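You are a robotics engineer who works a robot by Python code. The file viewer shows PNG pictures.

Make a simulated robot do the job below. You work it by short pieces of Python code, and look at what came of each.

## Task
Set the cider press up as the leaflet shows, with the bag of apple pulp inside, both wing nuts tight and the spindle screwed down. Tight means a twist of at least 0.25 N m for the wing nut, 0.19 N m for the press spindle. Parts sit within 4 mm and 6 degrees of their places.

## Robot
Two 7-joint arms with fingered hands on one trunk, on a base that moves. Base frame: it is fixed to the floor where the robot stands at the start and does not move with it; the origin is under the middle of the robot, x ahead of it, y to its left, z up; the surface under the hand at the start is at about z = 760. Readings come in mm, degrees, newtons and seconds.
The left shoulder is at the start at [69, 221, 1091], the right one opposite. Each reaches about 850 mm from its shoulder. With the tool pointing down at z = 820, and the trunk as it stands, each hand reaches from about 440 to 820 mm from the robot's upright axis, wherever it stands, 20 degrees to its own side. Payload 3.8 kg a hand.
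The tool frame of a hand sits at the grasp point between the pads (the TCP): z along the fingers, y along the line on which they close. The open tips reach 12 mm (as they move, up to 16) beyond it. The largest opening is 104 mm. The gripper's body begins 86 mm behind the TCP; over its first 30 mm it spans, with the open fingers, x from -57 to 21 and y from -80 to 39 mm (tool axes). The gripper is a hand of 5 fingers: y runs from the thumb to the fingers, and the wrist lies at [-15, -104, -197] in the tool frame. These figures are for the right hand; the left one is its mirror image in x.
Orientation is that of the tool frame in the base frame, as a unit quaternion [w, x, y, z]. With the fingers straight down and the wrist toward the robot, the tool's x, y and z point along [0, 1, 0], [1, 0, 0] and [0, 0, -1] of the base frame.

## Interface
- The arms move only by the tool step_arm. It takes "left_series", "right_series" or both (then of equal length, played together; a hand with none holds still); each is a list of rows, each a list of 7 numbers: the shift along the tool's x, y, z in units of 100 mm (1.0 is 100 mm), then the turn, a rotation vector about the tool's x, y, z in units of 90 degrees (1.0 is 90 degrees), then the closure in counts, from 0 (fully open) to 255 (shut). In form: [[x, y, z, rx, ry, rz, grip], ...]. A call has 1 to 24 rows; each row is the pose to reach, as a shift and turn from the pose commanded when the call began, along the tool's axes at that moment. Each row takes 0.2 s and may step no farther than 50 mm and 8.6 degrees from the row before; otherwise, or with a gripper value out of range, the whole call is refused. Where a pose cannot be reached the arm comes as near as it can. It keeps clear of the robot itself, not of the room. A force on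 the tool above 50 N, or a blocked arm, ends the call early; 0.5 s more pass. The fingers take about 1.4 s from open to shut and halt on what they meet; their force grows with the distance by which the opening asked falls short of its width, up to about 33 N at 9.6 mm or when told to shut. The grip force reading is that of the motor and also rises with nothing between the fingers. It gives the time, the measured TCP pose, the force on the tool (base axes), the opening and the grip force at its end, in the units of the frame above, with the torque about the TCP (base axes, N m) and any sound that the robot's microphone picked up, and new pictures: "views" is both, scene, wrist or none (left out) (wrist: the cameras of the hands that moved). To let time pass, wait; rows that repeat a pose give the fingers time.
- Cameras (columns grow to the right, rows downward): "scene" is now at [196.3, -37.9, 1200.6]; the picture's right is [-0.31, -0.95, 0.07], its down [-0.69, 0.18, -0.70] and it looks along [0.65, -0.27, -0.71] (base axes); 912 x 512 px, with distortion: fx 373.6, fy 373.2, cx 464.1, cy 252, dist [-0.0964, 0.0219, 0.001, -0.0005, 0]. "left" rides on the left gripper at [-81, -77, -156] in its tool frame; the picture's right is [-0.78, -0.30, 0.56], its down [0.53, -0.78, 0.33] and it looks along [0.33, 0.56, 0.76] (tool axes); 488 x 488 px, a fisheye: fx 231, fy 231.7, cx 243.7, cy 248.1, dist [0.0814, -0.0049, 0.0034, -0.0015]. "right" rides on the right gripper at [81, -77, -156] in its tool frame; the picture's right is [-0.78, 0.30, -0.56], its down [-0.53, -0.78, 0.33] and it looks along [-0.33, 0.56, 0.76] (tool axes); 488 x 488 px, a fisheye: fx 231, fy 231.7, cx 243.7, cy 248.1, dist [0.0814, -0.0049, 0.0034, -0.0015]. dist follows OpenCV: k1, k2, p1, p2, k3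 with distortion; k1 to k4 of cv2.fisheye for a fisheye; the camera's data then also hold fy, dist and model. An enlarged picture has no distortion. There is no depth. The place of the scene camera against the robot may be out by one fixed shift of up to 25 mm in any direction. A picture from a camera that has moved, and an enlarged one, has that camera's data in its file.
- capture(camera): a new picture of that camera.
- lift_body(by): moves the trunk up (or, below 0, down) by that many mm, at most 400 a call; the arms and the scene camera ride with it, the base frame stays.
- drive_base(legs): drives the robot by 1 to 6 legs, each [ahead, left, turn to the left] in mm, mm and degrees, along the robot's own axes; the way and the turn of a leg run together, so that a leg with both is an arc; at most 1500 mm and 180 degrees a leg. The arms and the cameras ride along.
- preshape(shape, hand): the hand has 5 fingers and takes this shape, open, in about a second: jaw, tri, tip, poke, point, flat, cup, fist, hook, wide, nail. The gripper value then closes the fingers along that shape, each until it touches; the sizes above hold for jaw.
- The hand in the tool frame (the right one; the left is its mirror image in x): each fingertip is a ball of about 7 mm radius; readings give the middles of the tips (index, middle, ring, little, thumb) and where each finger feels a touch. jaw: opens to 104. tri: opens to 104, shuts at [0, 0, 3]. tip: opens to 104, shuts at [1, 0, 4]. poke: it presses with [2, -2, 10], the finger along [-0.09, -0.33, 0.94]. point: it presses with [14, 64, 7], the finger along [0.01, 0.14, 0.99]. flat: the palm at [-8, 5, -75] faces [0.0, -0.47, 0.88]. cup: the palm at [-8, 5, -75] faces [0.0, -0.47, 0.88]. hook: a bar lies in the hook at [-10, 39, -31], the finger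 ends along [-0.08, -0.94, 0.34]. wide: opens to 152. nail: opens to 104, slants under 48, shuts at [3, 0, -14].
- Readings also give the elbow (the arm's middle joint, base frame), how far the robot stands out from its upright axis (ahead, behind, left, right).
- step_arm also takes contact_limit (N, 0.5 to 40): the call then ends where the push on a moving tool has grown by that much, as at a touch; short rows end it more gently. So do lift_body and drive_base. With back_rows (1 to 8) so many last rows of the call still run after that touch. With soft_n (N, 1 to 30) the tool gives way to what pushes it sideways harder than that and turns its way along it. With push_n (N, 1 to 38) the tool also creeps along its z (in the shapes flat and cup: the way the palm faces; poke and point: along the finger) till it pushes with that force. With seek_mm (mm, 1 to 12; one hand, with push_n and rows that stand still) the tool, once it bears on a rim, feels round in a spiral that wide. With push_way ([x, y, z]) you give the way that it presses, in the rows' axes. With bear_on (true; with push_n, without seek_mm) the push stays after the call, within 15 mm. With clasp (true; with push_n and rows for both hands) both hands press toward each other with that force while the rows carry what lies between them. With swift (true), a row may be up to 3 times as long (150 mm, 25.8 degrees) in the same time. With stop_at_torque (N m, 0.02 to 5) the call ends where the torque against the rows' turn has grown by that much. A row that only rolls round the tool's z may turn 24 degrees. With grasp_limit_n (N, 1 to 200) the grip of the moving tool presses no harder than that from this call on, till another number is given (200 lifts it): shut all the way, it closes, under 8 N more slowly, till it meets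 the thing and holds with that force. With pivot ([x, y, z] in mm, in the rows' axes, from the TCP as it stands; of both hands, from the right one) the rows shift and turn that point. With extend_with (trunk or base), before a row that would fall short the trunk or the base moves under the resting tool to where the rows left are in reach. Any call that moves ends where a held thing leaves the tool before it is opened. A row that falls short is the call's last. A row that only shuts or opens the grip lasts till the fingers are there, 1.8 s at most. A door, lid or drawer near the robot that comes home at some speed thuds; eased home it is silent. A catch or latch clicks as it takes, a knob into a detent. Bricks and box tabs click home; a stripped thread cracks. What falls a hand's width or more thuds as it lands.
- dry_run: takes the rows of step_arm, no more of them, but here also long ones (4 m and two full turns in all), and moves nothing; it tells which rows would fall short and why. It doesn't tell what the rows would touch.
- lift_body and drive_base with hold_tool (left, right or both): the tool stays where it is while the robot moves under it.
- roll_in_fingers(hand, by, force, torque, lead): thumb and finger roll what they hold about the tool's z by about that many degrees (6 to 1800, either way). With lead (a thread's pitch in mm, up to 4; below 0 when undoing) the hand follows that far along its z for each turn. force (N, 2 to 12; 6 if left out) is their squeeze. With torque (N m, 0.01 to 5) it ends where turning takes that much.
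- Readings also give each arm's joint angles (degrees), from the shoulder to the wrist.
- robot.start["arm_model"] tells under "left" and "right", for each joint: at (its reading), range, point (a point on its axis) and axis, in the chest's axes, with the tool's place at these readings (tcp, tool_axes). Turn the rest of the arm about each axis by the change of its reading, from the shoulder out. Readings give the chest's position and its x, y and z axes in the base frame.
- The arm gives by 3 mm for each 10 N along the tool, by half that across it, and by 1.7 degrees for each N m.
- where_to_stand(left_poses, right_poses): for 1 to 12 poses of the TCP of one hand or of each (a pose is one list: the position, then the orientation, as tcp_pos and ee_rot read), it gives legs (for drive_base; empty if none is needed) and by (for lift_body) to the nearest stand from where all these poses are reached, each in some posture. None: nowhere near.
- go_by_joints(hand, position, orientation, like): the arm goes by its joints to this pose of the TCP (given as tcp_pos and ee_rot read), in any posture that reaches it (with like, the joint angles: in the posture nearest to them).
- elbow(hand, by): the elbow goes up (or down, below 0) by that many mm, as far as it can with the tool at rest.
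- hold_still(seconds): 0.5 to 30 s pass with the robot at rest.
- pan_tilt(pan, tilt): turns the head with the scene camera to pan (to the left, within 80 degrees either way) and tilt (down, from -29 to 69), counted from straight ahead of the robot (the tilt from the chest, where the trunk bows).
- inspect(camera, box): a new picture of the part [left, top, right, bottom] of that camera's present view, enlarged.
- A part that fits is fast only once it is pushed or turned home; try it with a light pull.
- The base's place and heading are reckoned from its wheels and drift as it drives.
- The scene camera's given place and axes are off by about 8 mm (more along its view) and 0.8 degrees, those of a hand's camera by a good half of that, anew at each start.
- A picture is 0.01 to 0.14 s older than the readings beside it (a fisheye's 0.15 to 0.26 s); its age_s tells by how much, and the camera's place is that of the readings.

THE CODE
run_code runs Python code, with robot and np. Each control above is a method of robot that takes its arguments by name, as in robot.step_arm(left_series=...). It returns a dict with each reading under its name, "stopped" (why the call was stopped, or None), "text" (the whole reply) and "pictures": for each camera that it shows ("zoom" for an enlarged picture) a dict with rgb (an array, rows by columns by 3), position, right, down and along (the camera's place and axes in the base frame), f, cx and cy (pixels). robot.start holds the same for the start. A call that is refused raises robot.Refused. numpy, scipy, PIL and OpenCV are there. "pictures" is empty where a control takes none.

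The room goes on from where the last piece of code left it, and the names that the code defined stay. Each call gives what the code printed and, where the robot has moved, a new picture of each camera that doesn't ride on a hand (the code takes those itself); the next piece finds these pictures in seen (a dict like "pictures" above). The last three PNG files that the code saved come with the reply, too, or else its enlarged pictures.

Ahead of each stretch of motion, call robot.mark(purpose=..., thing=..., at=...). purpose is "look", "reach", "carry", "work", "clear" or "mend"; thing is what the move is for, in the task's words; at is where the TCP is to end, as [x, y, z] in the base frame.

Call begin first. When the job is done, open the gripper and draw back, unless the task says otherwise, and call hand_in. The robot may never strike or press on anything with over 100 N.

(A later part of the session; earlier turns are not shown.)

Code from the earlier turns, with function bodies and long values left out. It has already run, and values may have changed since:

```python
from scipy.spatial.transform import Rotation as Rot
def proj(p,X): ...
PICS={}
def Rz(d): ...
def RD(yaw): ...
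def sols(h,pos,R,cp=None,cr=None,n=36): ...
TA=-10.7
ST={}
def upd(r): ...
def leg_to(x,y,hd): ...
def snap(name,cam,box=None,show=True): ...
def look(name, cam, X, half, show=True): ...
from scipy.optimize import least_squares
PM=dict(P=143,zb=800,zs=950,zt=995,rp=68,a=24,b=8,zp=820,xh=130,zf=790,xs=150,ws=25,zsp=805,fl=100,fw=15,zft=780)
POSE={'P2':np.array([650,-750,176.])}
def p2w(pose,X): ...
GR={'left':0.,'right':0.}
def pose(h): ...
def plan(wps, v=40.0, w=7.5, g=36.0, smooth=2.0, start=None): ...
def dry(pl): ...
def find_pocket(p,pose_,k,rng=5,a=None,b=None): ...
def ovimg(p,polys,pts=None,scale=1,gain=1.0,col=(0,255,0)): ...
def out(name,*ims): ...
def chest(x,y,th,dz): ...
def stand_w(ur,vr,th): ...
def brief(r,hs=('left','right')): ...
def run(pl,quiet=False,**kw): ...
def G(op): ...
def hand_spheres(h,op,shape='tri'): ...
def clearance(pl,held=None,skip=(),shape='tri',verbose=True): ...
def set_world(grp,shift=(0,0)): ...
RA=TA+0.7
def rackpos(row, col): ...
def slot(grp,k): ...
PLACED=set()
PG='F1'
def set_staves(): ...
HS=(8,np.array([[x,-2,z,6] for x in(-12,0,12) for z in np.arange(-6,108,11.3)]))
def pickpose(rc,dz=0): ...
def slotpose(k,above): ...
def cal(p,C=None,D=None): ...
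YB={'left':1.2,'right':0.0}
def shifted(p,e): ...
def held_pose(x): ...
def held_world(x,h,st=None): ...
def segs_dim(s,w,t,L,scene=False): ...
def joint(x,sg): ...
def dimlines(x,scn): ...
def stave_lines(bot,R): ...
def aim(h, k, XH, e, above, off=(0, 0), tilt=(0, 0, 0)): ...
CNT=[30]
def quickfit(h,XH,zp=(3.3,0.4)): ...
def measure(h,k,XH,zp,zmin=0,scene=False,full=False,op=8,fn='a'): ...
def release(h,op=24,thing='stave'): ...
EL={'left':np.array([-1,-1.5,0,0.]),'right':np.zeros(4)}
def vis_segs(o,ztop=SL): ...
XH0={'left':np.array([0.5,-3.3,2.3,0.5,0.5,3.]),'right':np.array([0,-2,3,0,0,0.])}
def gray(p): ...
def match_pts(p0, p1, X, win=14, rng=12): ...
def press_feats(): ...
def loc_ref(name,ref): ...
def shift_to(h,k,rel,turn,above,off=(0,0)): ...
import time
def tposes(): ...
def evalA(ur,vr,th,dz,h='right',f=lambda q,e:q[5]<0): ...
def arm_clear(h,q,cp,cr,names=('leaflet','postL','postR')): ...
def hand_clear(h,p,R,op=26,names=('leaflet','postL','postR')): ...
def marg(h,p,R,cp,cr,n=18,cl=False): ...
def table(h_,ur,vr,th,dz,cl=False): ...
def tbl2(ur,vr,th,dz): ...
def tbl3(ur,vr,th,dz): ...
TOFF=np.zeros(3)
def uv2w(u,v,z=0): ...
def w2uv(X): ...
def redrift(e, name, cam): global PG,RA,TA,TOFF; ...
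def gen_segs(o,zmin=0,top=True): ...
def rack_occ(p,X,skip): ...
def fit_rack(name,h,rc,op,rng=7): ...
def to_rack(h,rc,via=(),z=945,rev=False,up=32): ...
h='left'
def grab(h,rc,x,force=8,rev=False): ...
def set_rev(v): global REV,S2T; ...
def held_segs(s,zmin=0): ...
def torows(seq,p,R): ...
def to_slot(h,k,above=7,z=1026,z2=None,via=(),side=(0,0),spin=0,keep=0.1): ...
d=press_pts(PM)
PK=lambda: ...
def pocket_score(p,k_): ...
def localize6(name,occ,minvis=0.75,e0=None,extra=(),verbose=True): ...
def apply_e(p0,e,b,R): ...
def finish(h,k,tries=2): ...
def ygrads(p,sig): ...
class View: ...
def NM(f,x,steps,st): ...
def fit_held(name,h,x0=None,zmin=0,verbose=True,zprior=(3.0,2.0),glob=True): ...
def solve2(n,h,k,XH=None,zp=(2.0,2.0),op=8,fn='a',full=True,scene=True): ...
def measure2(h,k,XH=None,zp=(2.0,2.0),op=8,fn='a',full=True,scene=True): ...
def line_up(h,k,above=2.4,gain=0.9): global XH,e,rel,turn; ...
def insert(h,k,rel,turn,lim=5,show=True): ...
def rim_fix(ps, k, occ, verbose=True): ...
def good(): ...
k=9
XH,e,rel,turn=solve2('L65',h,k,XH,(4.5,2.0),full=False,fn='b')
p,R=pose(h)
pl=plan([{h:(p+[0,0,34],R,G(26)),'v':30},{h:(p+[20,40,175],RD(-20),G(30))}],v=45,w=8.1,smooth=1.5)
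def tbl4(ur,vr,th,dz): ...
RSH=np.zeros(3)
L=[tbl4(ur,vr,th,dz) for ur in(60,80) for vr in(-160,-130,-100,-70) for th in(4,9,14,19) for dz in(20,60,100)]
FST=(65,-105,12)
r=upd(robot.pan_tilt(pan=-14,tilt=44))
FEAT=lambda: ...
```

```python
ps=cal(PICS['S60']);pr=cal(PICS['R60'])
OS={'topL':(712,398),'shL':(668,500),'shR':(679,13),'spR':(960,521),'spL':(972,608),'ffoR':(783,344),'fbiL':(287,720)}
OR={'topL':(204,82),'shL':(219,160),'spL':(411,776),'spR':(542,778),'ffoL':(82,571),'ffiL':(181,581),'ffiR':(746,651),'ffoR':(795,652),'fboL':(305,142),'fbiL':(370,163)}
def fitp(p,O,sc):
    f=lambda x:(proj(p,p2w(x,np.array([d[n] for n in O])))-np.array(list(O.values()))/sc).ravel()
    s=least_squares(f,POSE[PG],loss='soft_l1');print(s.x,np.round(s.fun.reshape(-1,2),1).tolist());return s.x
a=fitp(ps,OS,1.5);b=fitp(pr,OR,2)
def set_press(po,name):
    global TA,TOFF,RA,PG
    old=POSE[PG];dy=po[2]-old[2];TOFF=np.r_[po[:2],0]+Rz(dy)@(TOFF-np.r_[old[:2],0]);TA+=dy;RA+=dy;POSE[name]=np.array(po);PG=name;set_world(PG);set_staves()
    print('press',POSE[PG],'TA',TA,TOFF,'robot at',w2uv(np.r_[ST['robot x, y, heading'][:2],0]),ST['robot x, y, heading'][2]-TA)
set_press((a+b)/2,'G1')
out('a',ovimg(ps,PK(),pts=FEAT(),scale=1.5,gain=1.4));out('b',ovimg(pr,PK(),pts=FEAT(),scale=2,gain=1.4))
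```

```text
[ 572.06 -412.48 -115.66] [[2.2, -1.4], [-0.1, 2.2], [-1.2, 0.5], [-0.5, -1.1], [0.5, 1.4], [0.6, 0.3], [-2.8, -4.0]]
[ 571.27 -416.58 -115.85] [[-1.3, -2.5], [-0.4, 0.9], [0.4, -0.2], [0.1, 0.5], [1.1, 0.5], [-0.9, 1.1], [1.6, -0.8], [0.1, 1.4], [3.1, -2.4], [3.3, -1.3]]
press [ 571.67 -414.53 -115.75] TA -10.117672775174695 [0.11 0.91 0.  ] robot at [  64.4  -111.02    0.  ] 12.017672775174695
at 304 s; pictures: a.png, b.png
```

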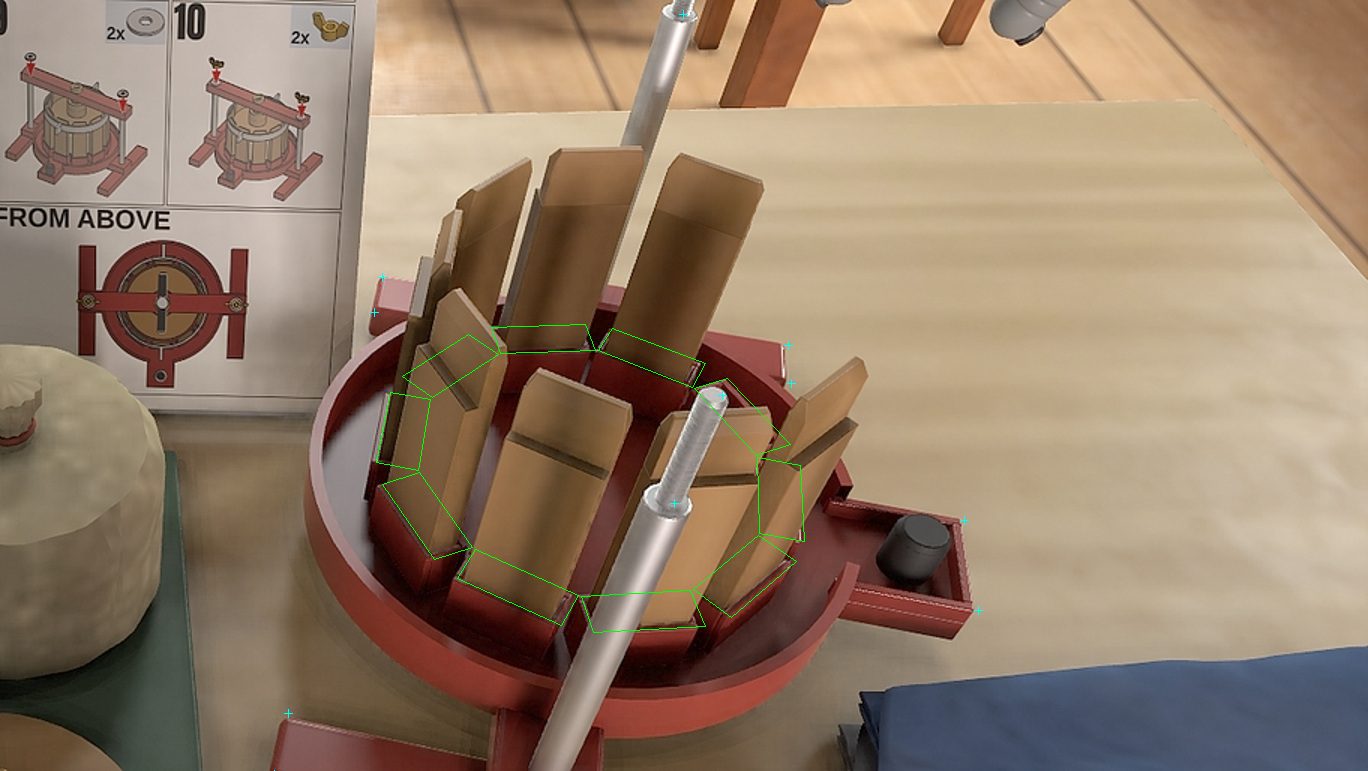

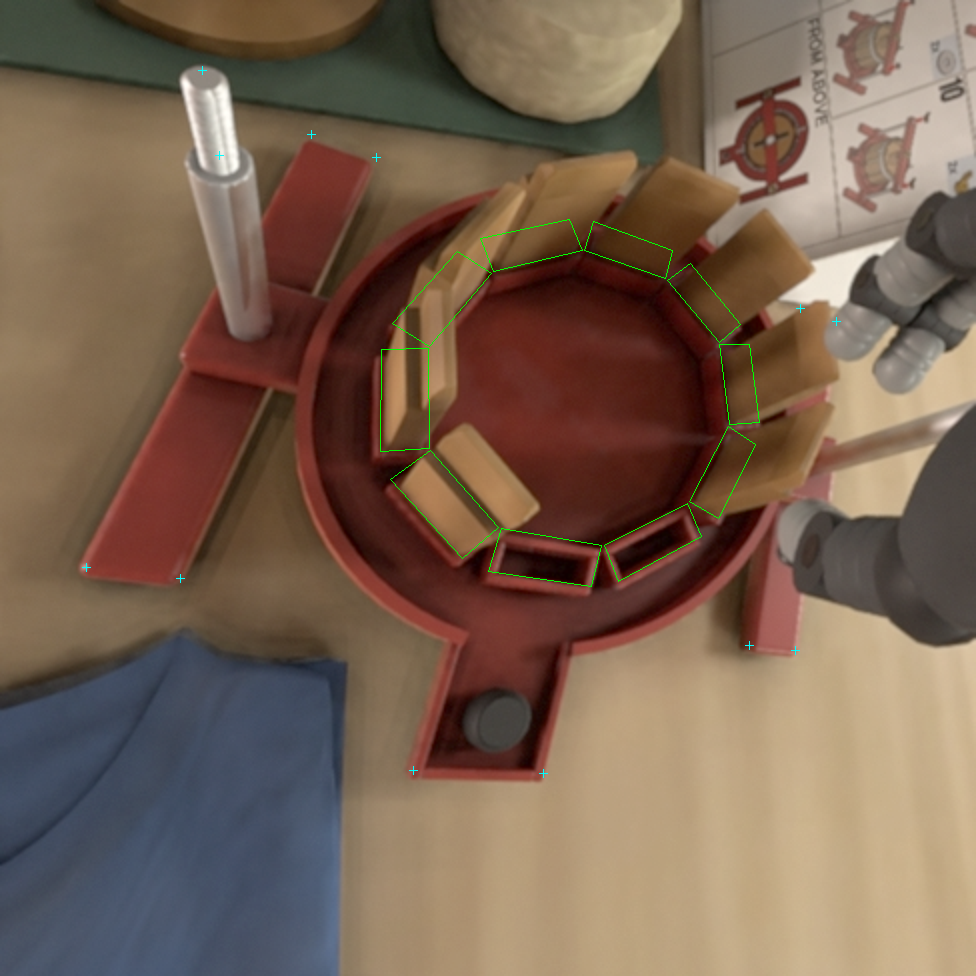

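```python
look('S61','scene',uv2w(490,195,775),135,False);look('S61l','scene',uv2w(490,287,775),45,False);look('S61r','scene',uv2w(490,103,775),45,False)
lf=snap('L61full','left',None,False)
out('a',ovimg(cal(PICS['S61']),[],scale=1.5,gain=1.3));out('b',ovimg(cal(PICS['S61l']),[],scale=0.75,gain=1.3),ovimg(cal(PICS['S61r']),[],scale=0.75,gain=1.3));out('c',ovimg(lf,[],scale=1.5,gain=1.3))
```

```text
at 304 s; pictures: a.png, b.png, c.png
```

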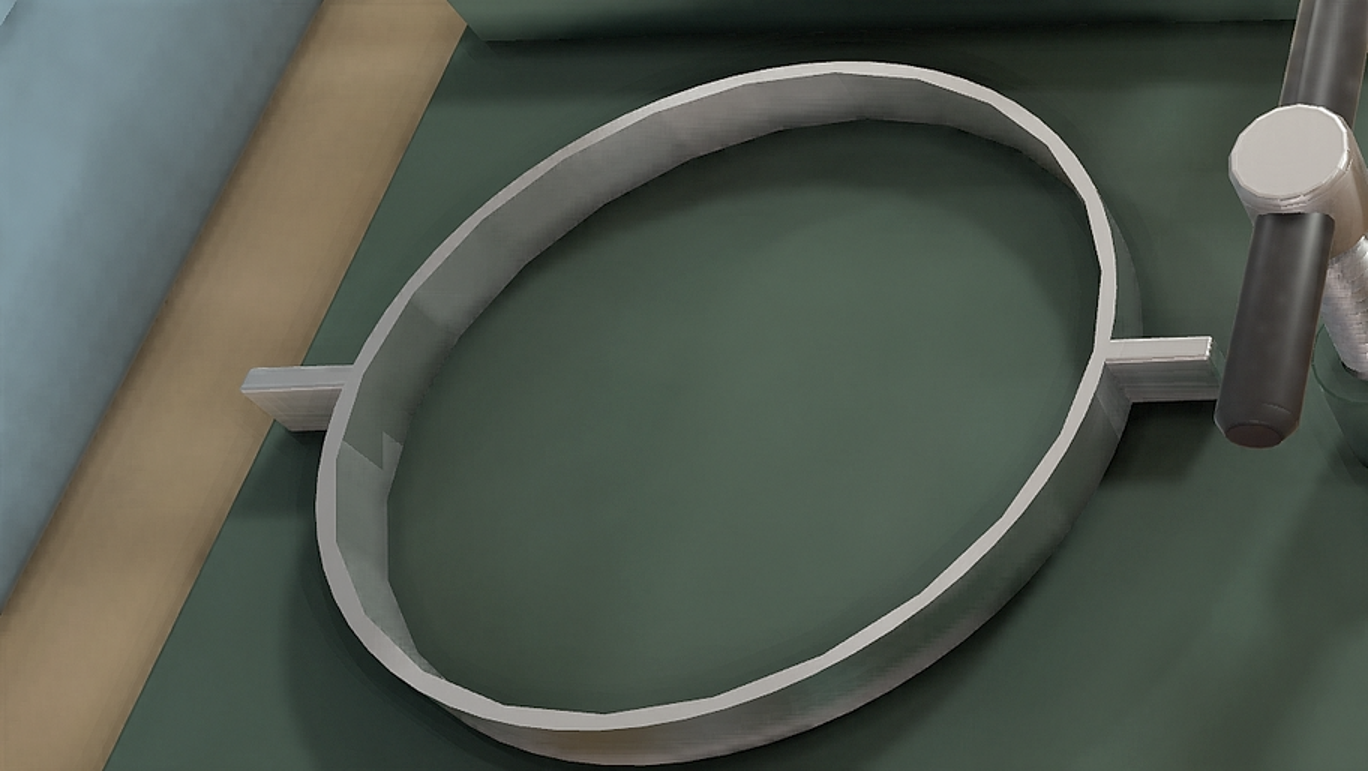

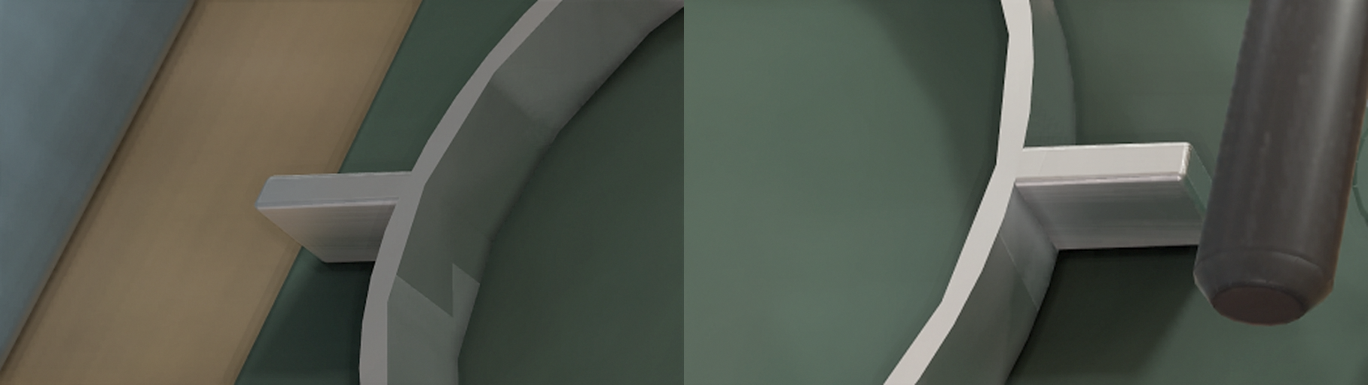

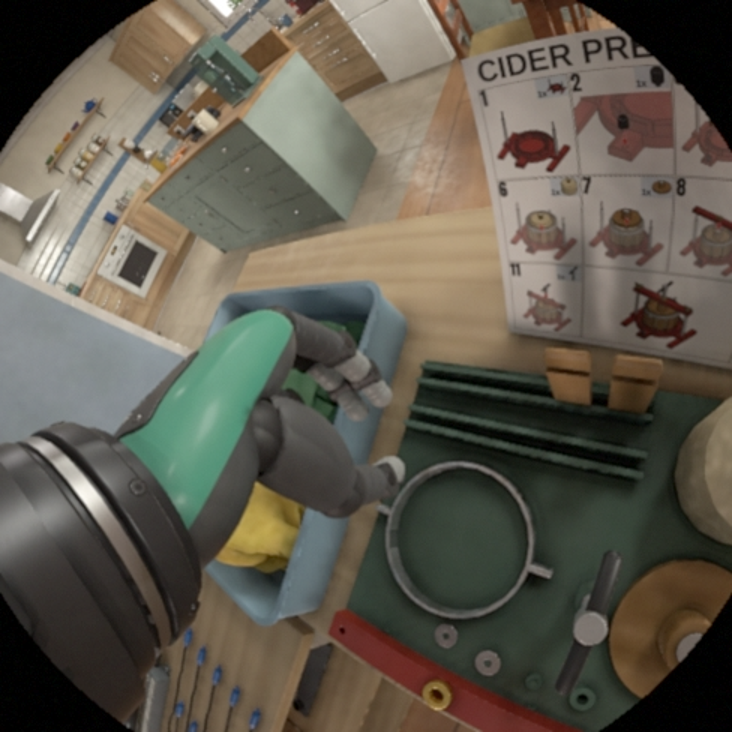

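```python
h='right';rc=(1,3);RSH=np.array([0,0,3.]);YB['right']=1.5;set_rev(False);set_world(PG);set_staves()
pp,Rp=pickpose(rc,38);pp=pp+Rp@[0,YB[h],0]
wl=(uv2w(485,300,935),RD(TA-8),G(30))
pl=plan([{'right':(uv2w(635,-250,1035),RD(32),G(30)),'left':(uv2w(510,270,975),RD(TA+8),G(30))},{'right':(np.r_[pp[:2],955]+uv2w(-5,-25,0)-TOFF,RD(RA+3),G(30)),'left':wl},{'right':(pp,Rp,G(30)),'v':25}],v=46,w=8.1,smooth=1.5)
cl=clearance(pl);rr=dry({'right':pl['right']+[(pp-[0,0,42],Rp,G(30))],'left':pl['left']+[pl['left'][-1]]})
```

```text
clear: r-rack 18@15[  1 -22   3] | l-tub 47@15[ 9 22  3] | r-leaflet 62@15[ -9  33 -14] | r-bag 79@11[  1 -22   3] | r-placed 87@7[  1 -22   3]
16 rows; every row is in reach
left fingertips at the last pose, as now bent (base frame): [[548.0, 197.0, 930.0], [553.0, 214.0, 930.0], [530.0, 238.0, 989.0], [532.0, 249.0, 996.0], [509.0, 219.0, 931.0]]
right fingertips at the last pose, as now bent (base frame): [[709.0, -15.0, 873.0], [706.0, -33.0, 873.0], [672.0, -43.0, 933.0], [669.0, -54.0, 939.0], [657.0, -16.0, 874.0]]
at 304 s; pictures: scene
```

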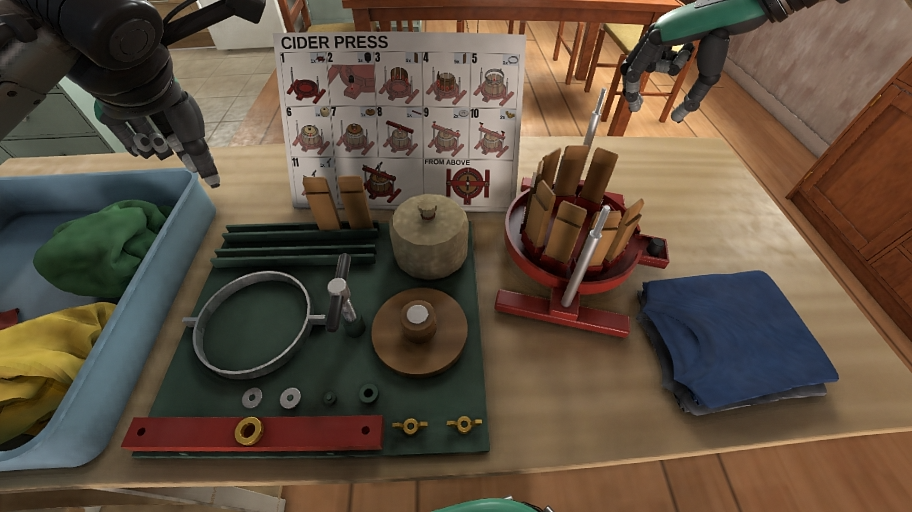

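```python
def hh(pl,shape='tri'):
    m=(999,)
    for i in range(len(next(iter(pl.values())))):
        W={}
        for h_ in('left','right'):
            p,R,g=pl[h_][i] if h_ in pl else (*pose(h_),GR[h_]);S=hand_spheres(h_,104*(1-g/255),shape);W[h_]=(p+S[:,:3]@R.T,S[:,3])
        D=np.linalg.norm(W['left'][0][:,None]-W['right'][0][None],axis=2)-W['left'][1][:,None]-W['right'][1][None];m=min(m,(D.min(),i))
    print('hands apart %.0f@%d'%m);return m[0]
assert hh(pl)>30
robot.mark(purpose='reach',thing='stave',at=list(pickpose(rc)[0]))
r=run(pl)
time.sleep(0.3);look('Rr9',h,rackpos(*rc)+RSH+[0,0,95],55,False)
x,im=fit_rack('Rr9',h,rc,30)
q=look('S','scene',rackpos(*rc)+[0,0,110],110,False)
out('a',im,ovimg(q,[],gain=1.4));print(ST['right_fingertips'])
```

```text
hands apart 110@14
t=307.4 stopped=None
 left: [529.3 211.4 932.8] yaw -18.0 z[ 0.  0. -1.] F[1.0, 0.0, 0.3] T[0.01, 0.02, 0.0] open 30.2 gf 0.0 q[ 41  78 -35 114  73 -57  13] elb[ 130  388 1113]
 right: [680.6 -20.2 919.5] yaw -9.4 z[-0.   -0.01 -1.  ] F[0.8, -0.3, -0.4] T[0.02, 0.0, 0.01] open 29.0 gf 0.1 q[ 79  -6 -68  53  28 -82  65] elb[ 370 -271 1088]
rack fit [-3.81  0.05  4.17 -0.73] score 0.721 (coarse 0.746, median 0.330) 131
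[[7.7, 22.0, 4.1], [-8.7, 22.1, 4.0], [-24.6, -6.7, -55.2], [-36.5, -8.3, -62.5], [0.0, -24.0, 2.6]]
at 307 s; pictures: scene, a.png
```

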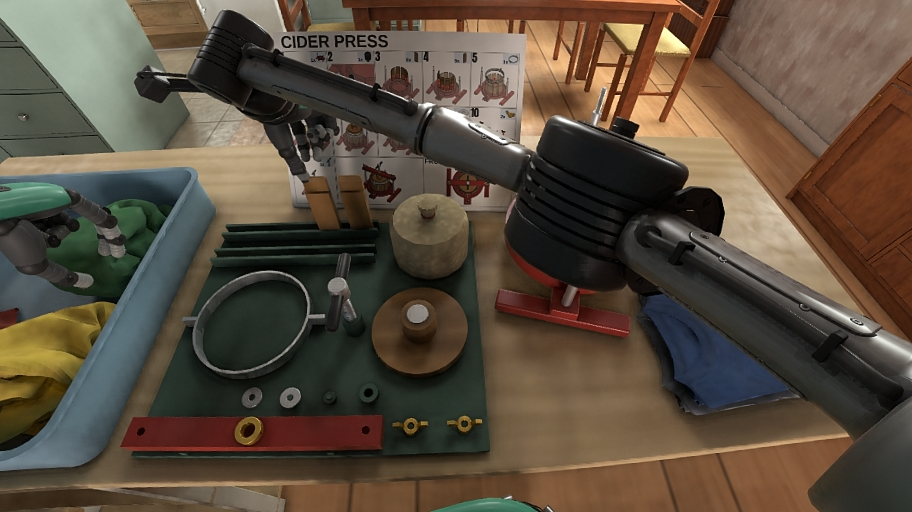

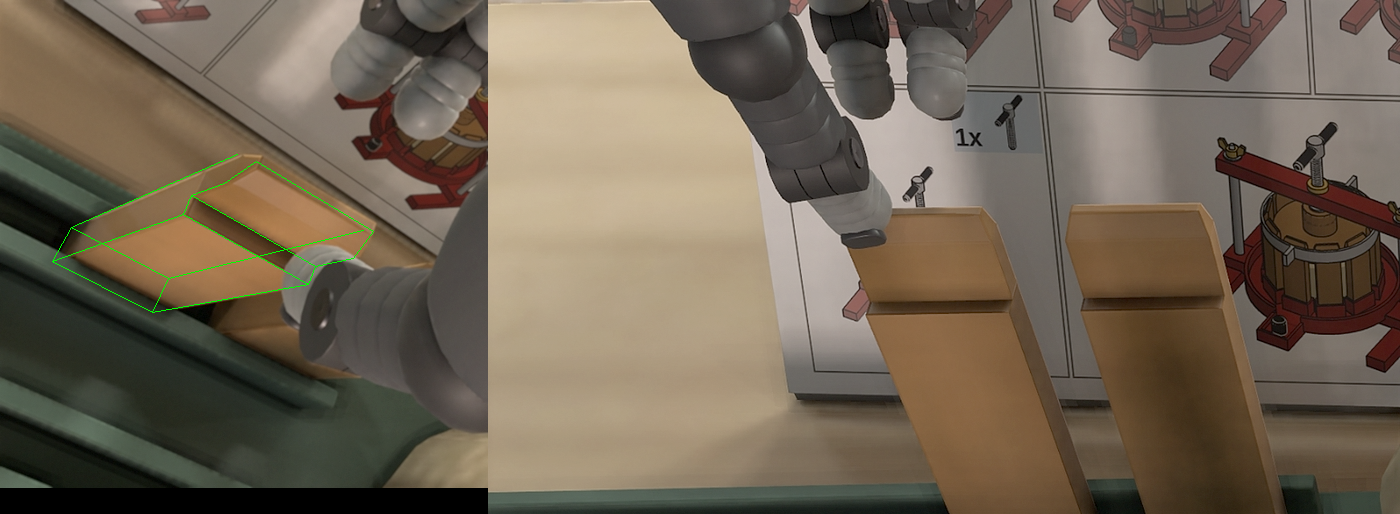

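```python
grab(h,rc,x+[0.5,-0.6,-1.6,0])
k=1;XH0['right']=np.array([0,-2.2,3.2,1.5,0,-1.]);EL['right']=np.array([0,2,0,0.])
HS=(8,HS[1])
pl,t,cl,ok=to_slot(h,k,above=10,z=1034,z2=1056,via=[(uv2w(640,-200,1062),RD(60))],side=(0,9),spin=15,keep=0.3)
print(w2uv(t[0]),w2uv(slot(PG,1)[0]),w2uv(slot(PG,2)[0]))
look('Rz',h,rackpos(*rc)+RSH+x[:3]+[0,0,85],55,False);out('a',ovimg(cal(PICS['Rz']),[],gain=1.3))
```

```text
t 309.9 gf 8.2 [9.1, 7.9, 3.5] [-9.0, 8.4, 4.7] [0.3, -10.2, 3.1] [[9.4, 3.1, 3.4], [-9.2, 3.7, 3.8], None, None, [-0.2, -4.2, 3.2]] [-0.1, -0.5, 0.9]
clear: r-placed 11@22[-12  -2 107] | r-rack 14@5[-12  -2 107] | r-bag 45@9[ 12  -2 107] | r-postR 47@22[-35  -5 -95] | r-leaflet 59@1[-42  32 -40]
22 rows; every row is in reach
right fingertips at the last pose, as now bent (base frame): [[575.0, -480.0, 907.0], [592.0, -477.0, 907.0], [611.0, -491.0, 968.0], [622.0, -491.0, 975.0], [586.0, -496.0, 908.0]]
[ 658.57 -378.98  946.76] [ 662.14 -379.94  824.5 ] [ 699.03 -350.73  824.5 ]
at 310 s; pictures: scene, a.png
```

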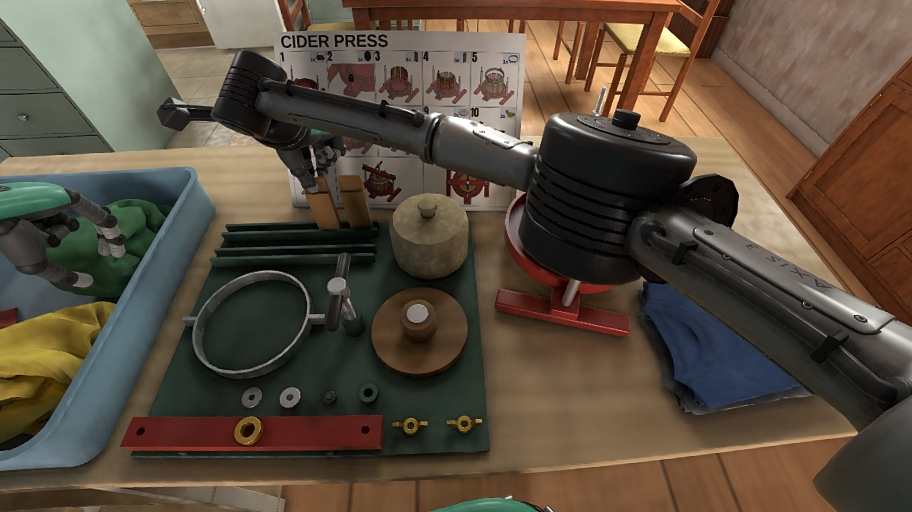

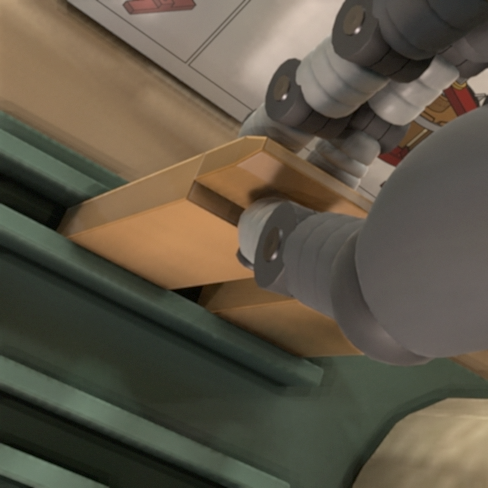

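```python
robot.mark(purpose='carry',thing='stave',at=list(t[0]))
r=run(pl);print(ST['right_fingertips'])
def shots(h,k,XH):
    time.sleep(0.35);CNT[0]+=1;n=h[0].upper()+str(CNT[0]);c,y=slot(PG,k);b,Rs=held_world(XH,h)
    look(n+'s','scene',c+[0,0,40],90,False);look(n+'w',h,c+[0,0,0],105,False);look(n+'z',h,c,48,False);look(n+'h',h,b+Rs[:,2]*58,56,False);return n
n=shots(h,k,XH0[h]);XH=fit_held(n+'h',h,None,0,zprior=(3.2,1.5));b,Rs=held_world(XH,h)
out('a',ovimg(cal(PICS[n+'w']),PK()+stave_lines(b,Rs),pts=FEAT(),scale=1.6,gain=1.4),ovimg(cal(PICS[n+'h']),stave_lines(b,Rs),scale=1.2,gain=1.4));out('b',ovimg(cal(PICS[n+'s']),PK()+stave_lines(b,Rs),gain=1.4))
```

```text
t=315.4 stopped=None
 right: [ 581.4 -487.5  943.8] yaw 99.3 z[-0.    0.03 -1.  ] F[0.9, 0.1, -1.1] T[0.06, 0.03, 0.01] open 3.4 gf 8.1 q[  75   53  -54   54  108 -102  -96] elb[ 289 -549 1114]
 {'right_touch': [[7.9, 1.9, 3.9], [-7.9, 1.9, 2.7], None, None, [0.6, -4.9, 2.6]]}
[[7.4, 7.0, 4.0], [-8.5, 8.0, 3.6], [-25.5, -3.8, -65.9], [-37.6, -6.3, -71.1], [0.3, -10.2, 3.1]]
held [ 2.17 -3.64  1.6   1.75 -0.11  1.23] score 0.790
at 315 s; pictures: scene, a.png, b.png
```

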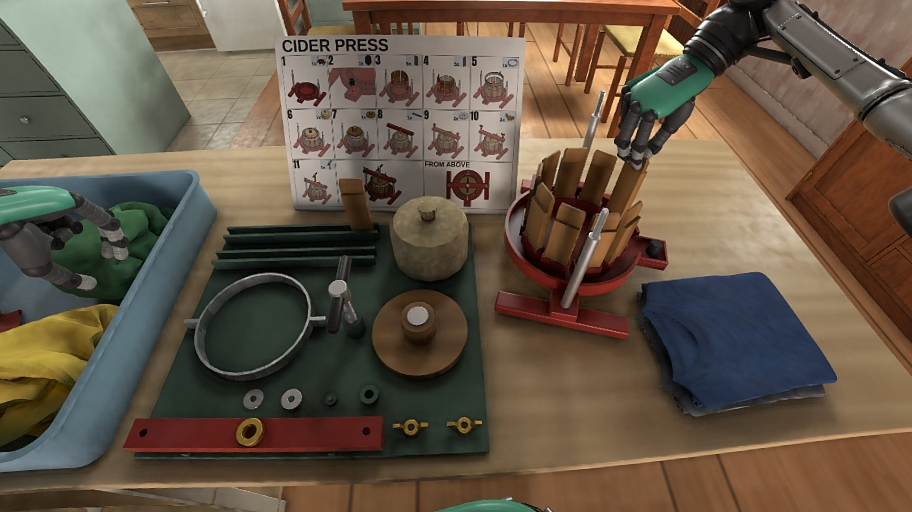

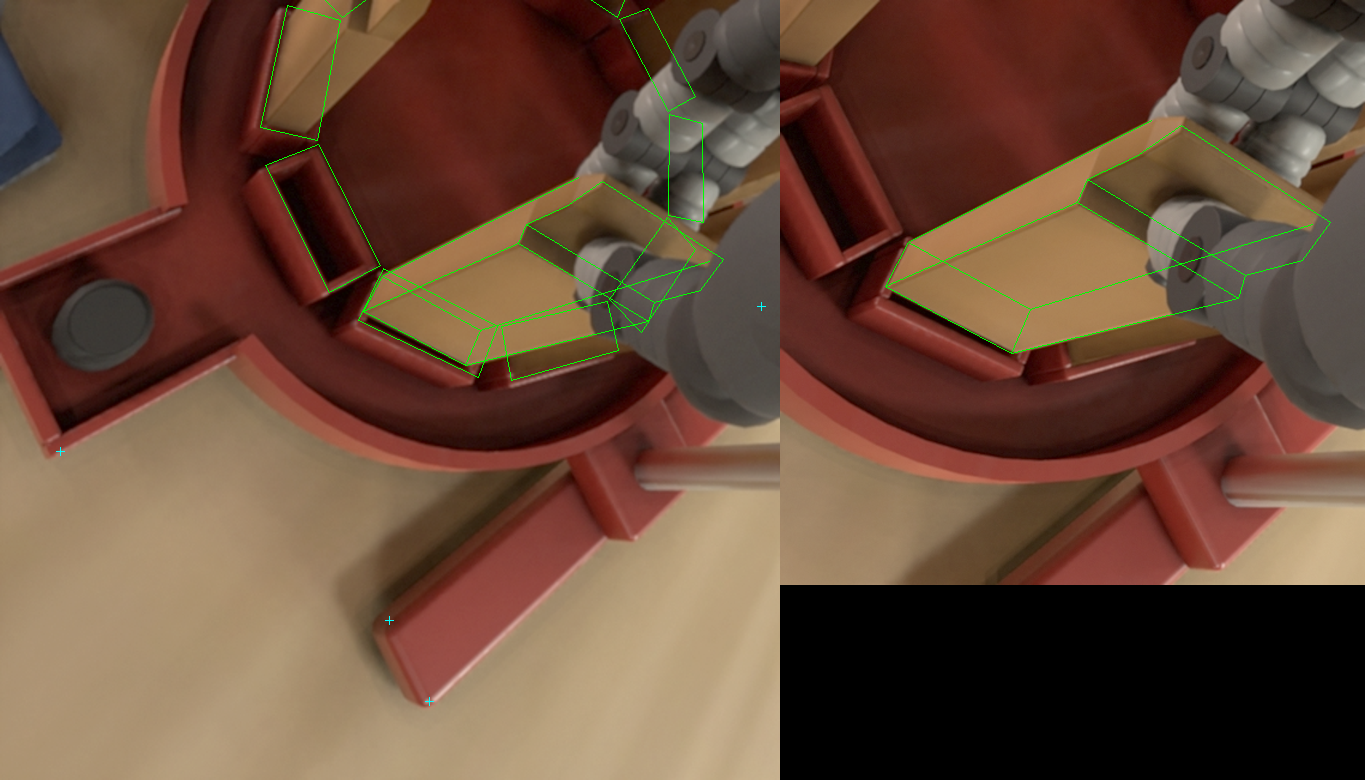

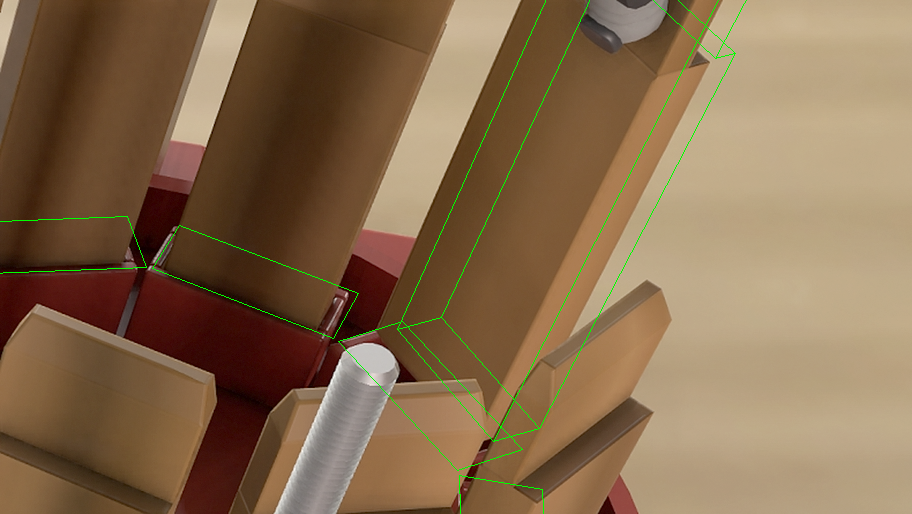

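```python
def solve_hand(n,h,k,XH,e0=None,zb=1.2,fix=True,fn='m',manual=None):
    c,y=slot(PG,k);st=PICS[n+'h']['st'];p0=cal(PICS[n+'w']);b,Rs=held_world(XH,h,st)
    e6=np.zeros(6) if e0 is None else np.array(e0,float);ks=[k_ for k_ in range(10) if k_ not in PLACED and k_!=k]
    pz=cal(PICS[n+'z'])
    if ks or manual:
        for r_ in(5,2,1):
            O=[(slot(PG,k_)[0],proj(shifted(p0,e6),find_pocket(shifted(p0,e6),POSE[PG],k_,r_)[0])[0]) for k_ in ks]
            f=lambda x:np.r_[np.array([(proj(shifted(p0,x),X)[0]-u)/0.3 for X,u in O]).ravel(),np.array([(proj(shifted(pz,x),X)[0]-u)/1.0 for X,u in (manual or [])]).ravel(),x/[5,5,1.5,0.5,0.4,0.4]]
            e6=least_squares(f,e6).x
    b1,R1=apply_e(p0,e6,b,Rs);ray_=b1-p0['position']-e6[:3];b1=b1+ray_/abs(ray_[2])*zb
    rel=(b1-c)@Rz(y);turn=np.degrees(Rot.from_matrix(Rz(y).T@R1).as_rotvec());print('e6',e6,'>> rel',rel,'turn',turn)
    pk=[np.array([p2w(POSE[PG],Rz(36*k_)@np.array([PM['rp']+i*bb,j*aa,PM['zp']])) for i,j in((1,1),(1,-1),(-1,-1),(-1,1),(1,1))]) for k_ in((k-1)%10,k,(k+1)%10) for aa,bb in((18.6,6.6),(PM['a'],PM['b']))]
    q=shifted(pz,e6);out(fn,ovimg(q,[],scale=1.4,gain=1.6),ovimg(q,stave_lines(b1,R1)+pk,scale=1.4,gain=1.6));return e6,np.r_[b1-b,e6[3]],rel,turn
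e6,e,rel,turn=solve_hand(n,h,k,XH)
```

```text
e6 [ 0.57  1.56  0.05 -0.    0.06 -0.02] >> rel [-0.83  3.67  7.54] turn [-0.38 -0.12 -2.19]
at 315 s; pictures: m.png
```

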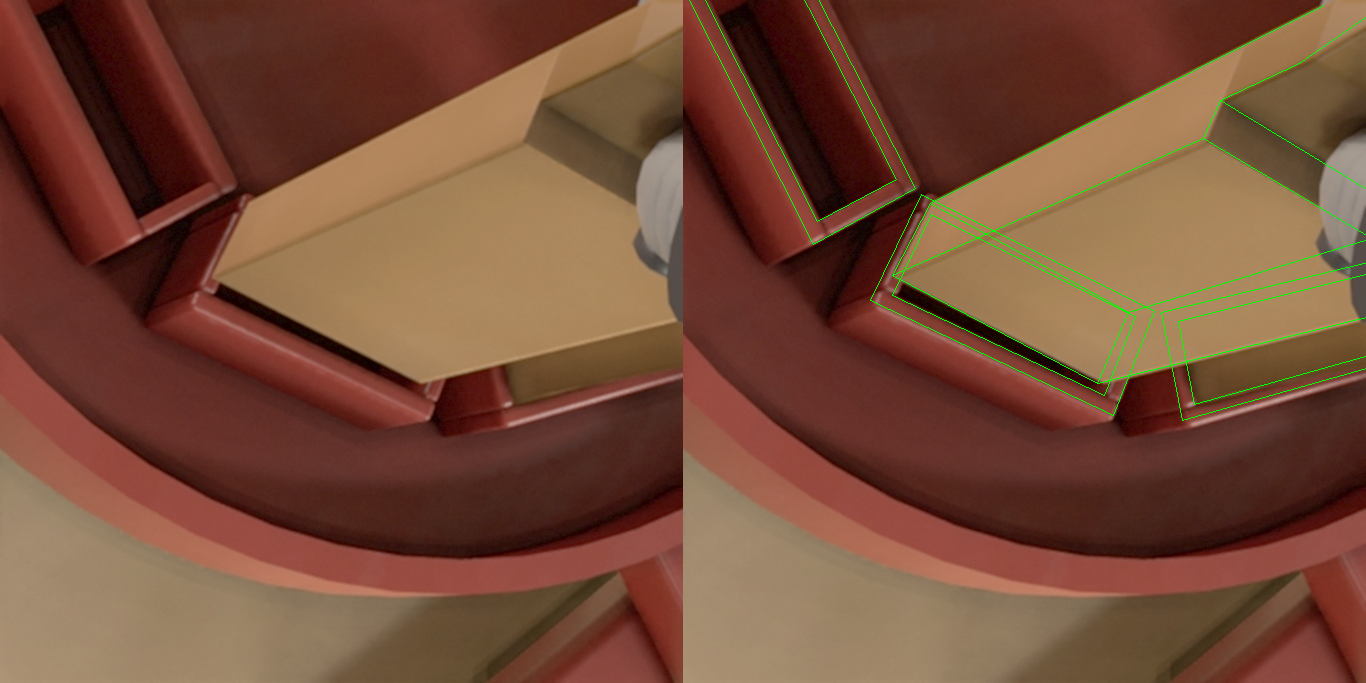

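```python
def line_up_hand(h,k,above=2.4,gain=0.92):
    global XH,e6,e,rel,turn,n
    t=shift_to(h,k,rel*[gain,gain,1],turn*[1,1,gain],above)
    robot.mark(purpose='carry',thing='stave',at=list(t[0]))
    r=run(plan([{h:t}],v=6,w=3,smooth=1),quiet=True)
    n=shots(h,k,XH);XH=fit_held(n+'h',h,XH,0,zprior=(XH[2],0.7),glob=False)
    e6,e,rel,turn=solve_hand(n,h,k,XH,e6)
line_up_hand(h,k);print(good())
```

```text
held [ 1.99 -5.75  1.39  1.39  0.58  2.61] score 0.808
e6 [-0.05  2.41  0.08  0.01  0.08 -0.  ] >> rel [0.63 2.31 3.52] turn [ 0.32 -0.51 -1.59]
False
at 316 s; pictures: scene, m.png
```

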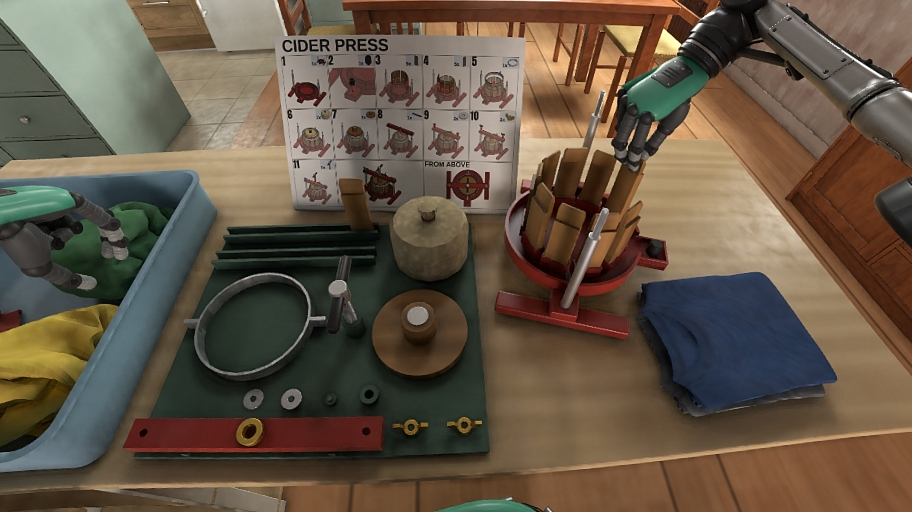

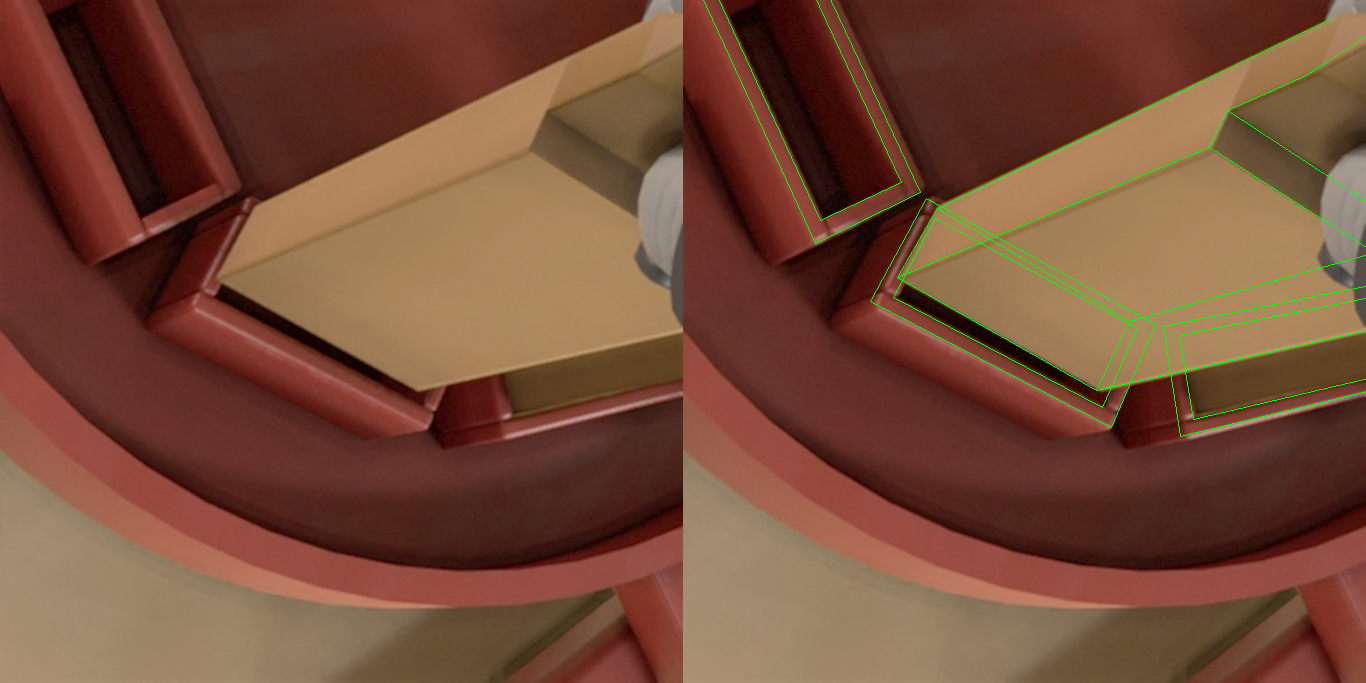

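```python
line_up_hand(h,k,2.2,0.95);print(good())
if good(): dep=insert(h,k,rel*[0.6,0.6,1],turn*[1,1,0])
```

```text
held [ 3.25 -5.44  1.33  1.24  0.62  2.43] score 0.803
e6 [ 0.23  1.44  0.05 -0.    0.05 -0.01] >> rel [0.22 1.16 2.51] turn [ 0.45 -0.62 -0.04]
True
t=319.3 stopped=stopped in row 9 (right hand): the force on the tool changed by as much as was asked; the commanded pose now lies on the row's line, as far along as the tool got
 right: [ 588.1 -484.8  913.8] yaw 102.6 z[-0.    0.03 -1.  ] F[-0.4, 1.0, -0.4] T[0.03, 0.02, 0.03] open 1.6 gf 7.9 q[  74   49  -55   47  105 -103 -102] elb[ 300 -534 1103]
 {'right_touch': [[9.1, 2.4, 4.2], [-9.1, 1.6, 3.4], None, None, [1.2, -5.6, 3.3]]}
depth 22.3
at 319 s; pictures: scene, m.png, a.png
```

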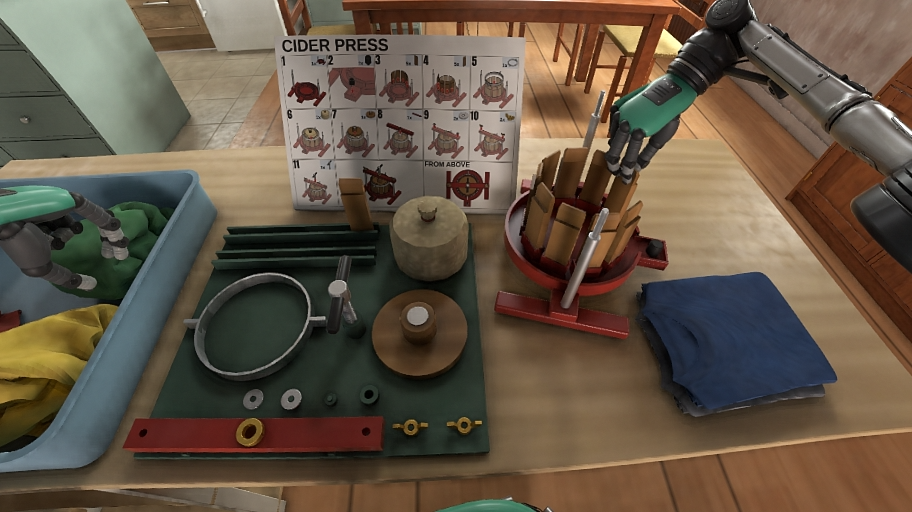

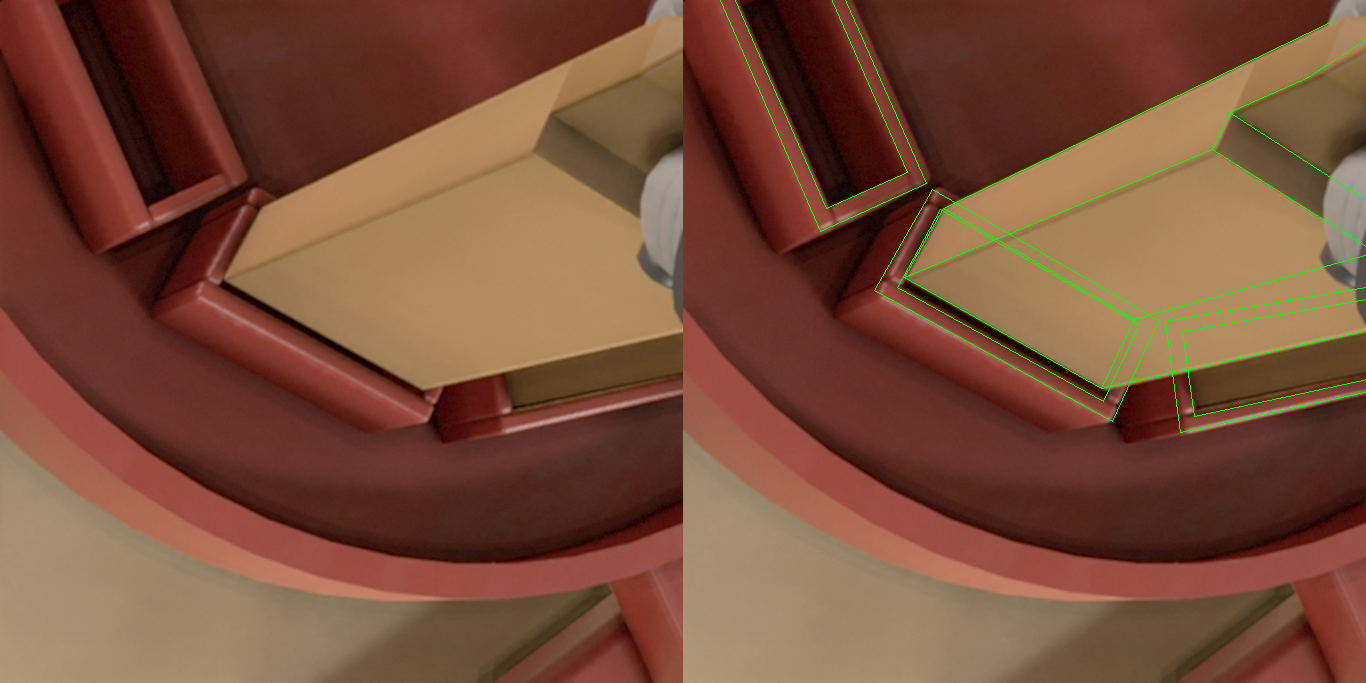

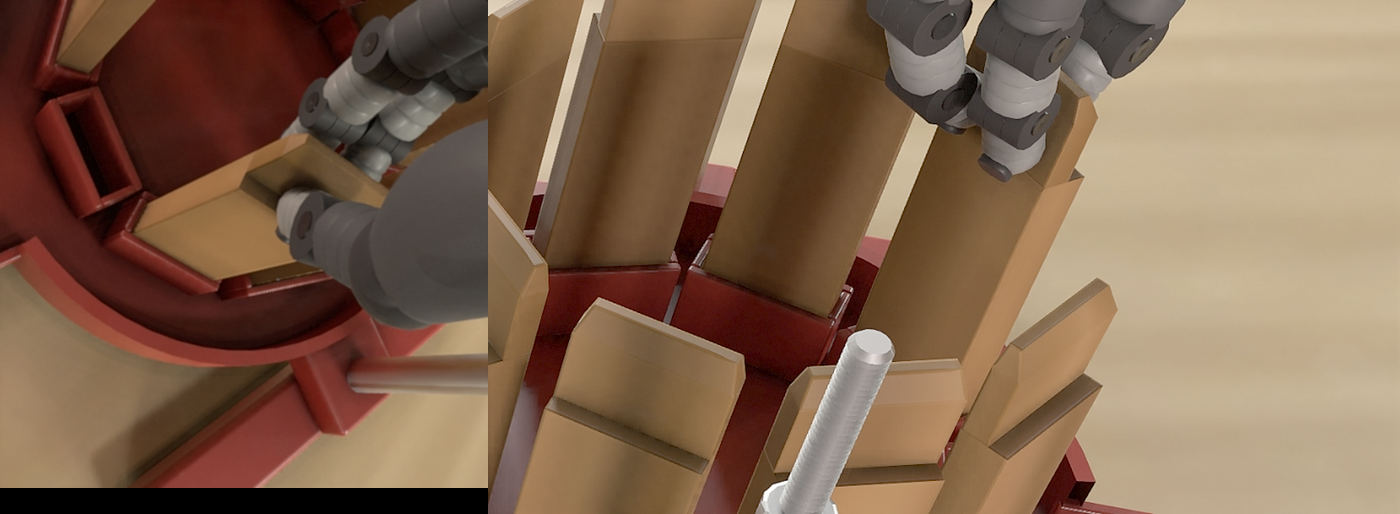

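```python
ZREF=shifted(cal(PICS[n+'z']),e6)
PLACED.add(k);set_staves();EL[h]=e.copy()
rc=(1,4);RSH=np.array([-3.3,-0.5,5.5])
release(h,20)
p,R=pose(h)
pl,pp,cl,ok=to_rack(h,rc,via=[(uv2w(645,-310,1000),RD(72)),(uv2w(650,-150,1000),RD(28))],z=952,rev=False,up=34)
assert ok and cl>-6
robot.mark(purpose='reach',thing='stave',at=list(pickpose(rc)[0]))
r=run(pl)
time.sleep(0.3);look('Rr10',h,rackpos(*rc)+RSH+[0,0,95],55,False)
x,im=fit_rack('Rr10',h,rc,30)
q=look('S','scene',rackpos(*rc)+[0,0,110],110,False)
out('a',im,ovimg(q,[],gain=1.4))
```

```text
clear: r-placed 1@1[  1 -18   3] | r-rack 17@18[  1 -22   3] | r-postR 44@1[-35  -5 -95] | r-leaflet 62@18[ -9  33 -14] | r-bag 69@18[  1 -22   3]
19 rows; every row is in reach
right fingertips at the last pose, as now bent (base frame): [[686.0, -68.0, 876.0], [683.0, -85.0, 876.0], [657.0, -98.0, 935.0], [654.0, -109.0, 942.0], [650.0, -72.0, 877.0]]
t=325.3 stopped=None
 right: [666.9 -75.3 919.2] yaw -9.2 z[-0. -0. -1.] F[0.3, -0.5, 0.7] T[0.0, -0.02, -0.03] open 29.2 gf 0.0 q[ 80   8 -74  70  35 -83  69] elb[ 378 -344 1090]
rack fit [-0.57  3.89  2.56  0.88] score 0.698 (coarse 0.660, median 0.357) 129
at 325 s; pictures: scene, a.png
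```

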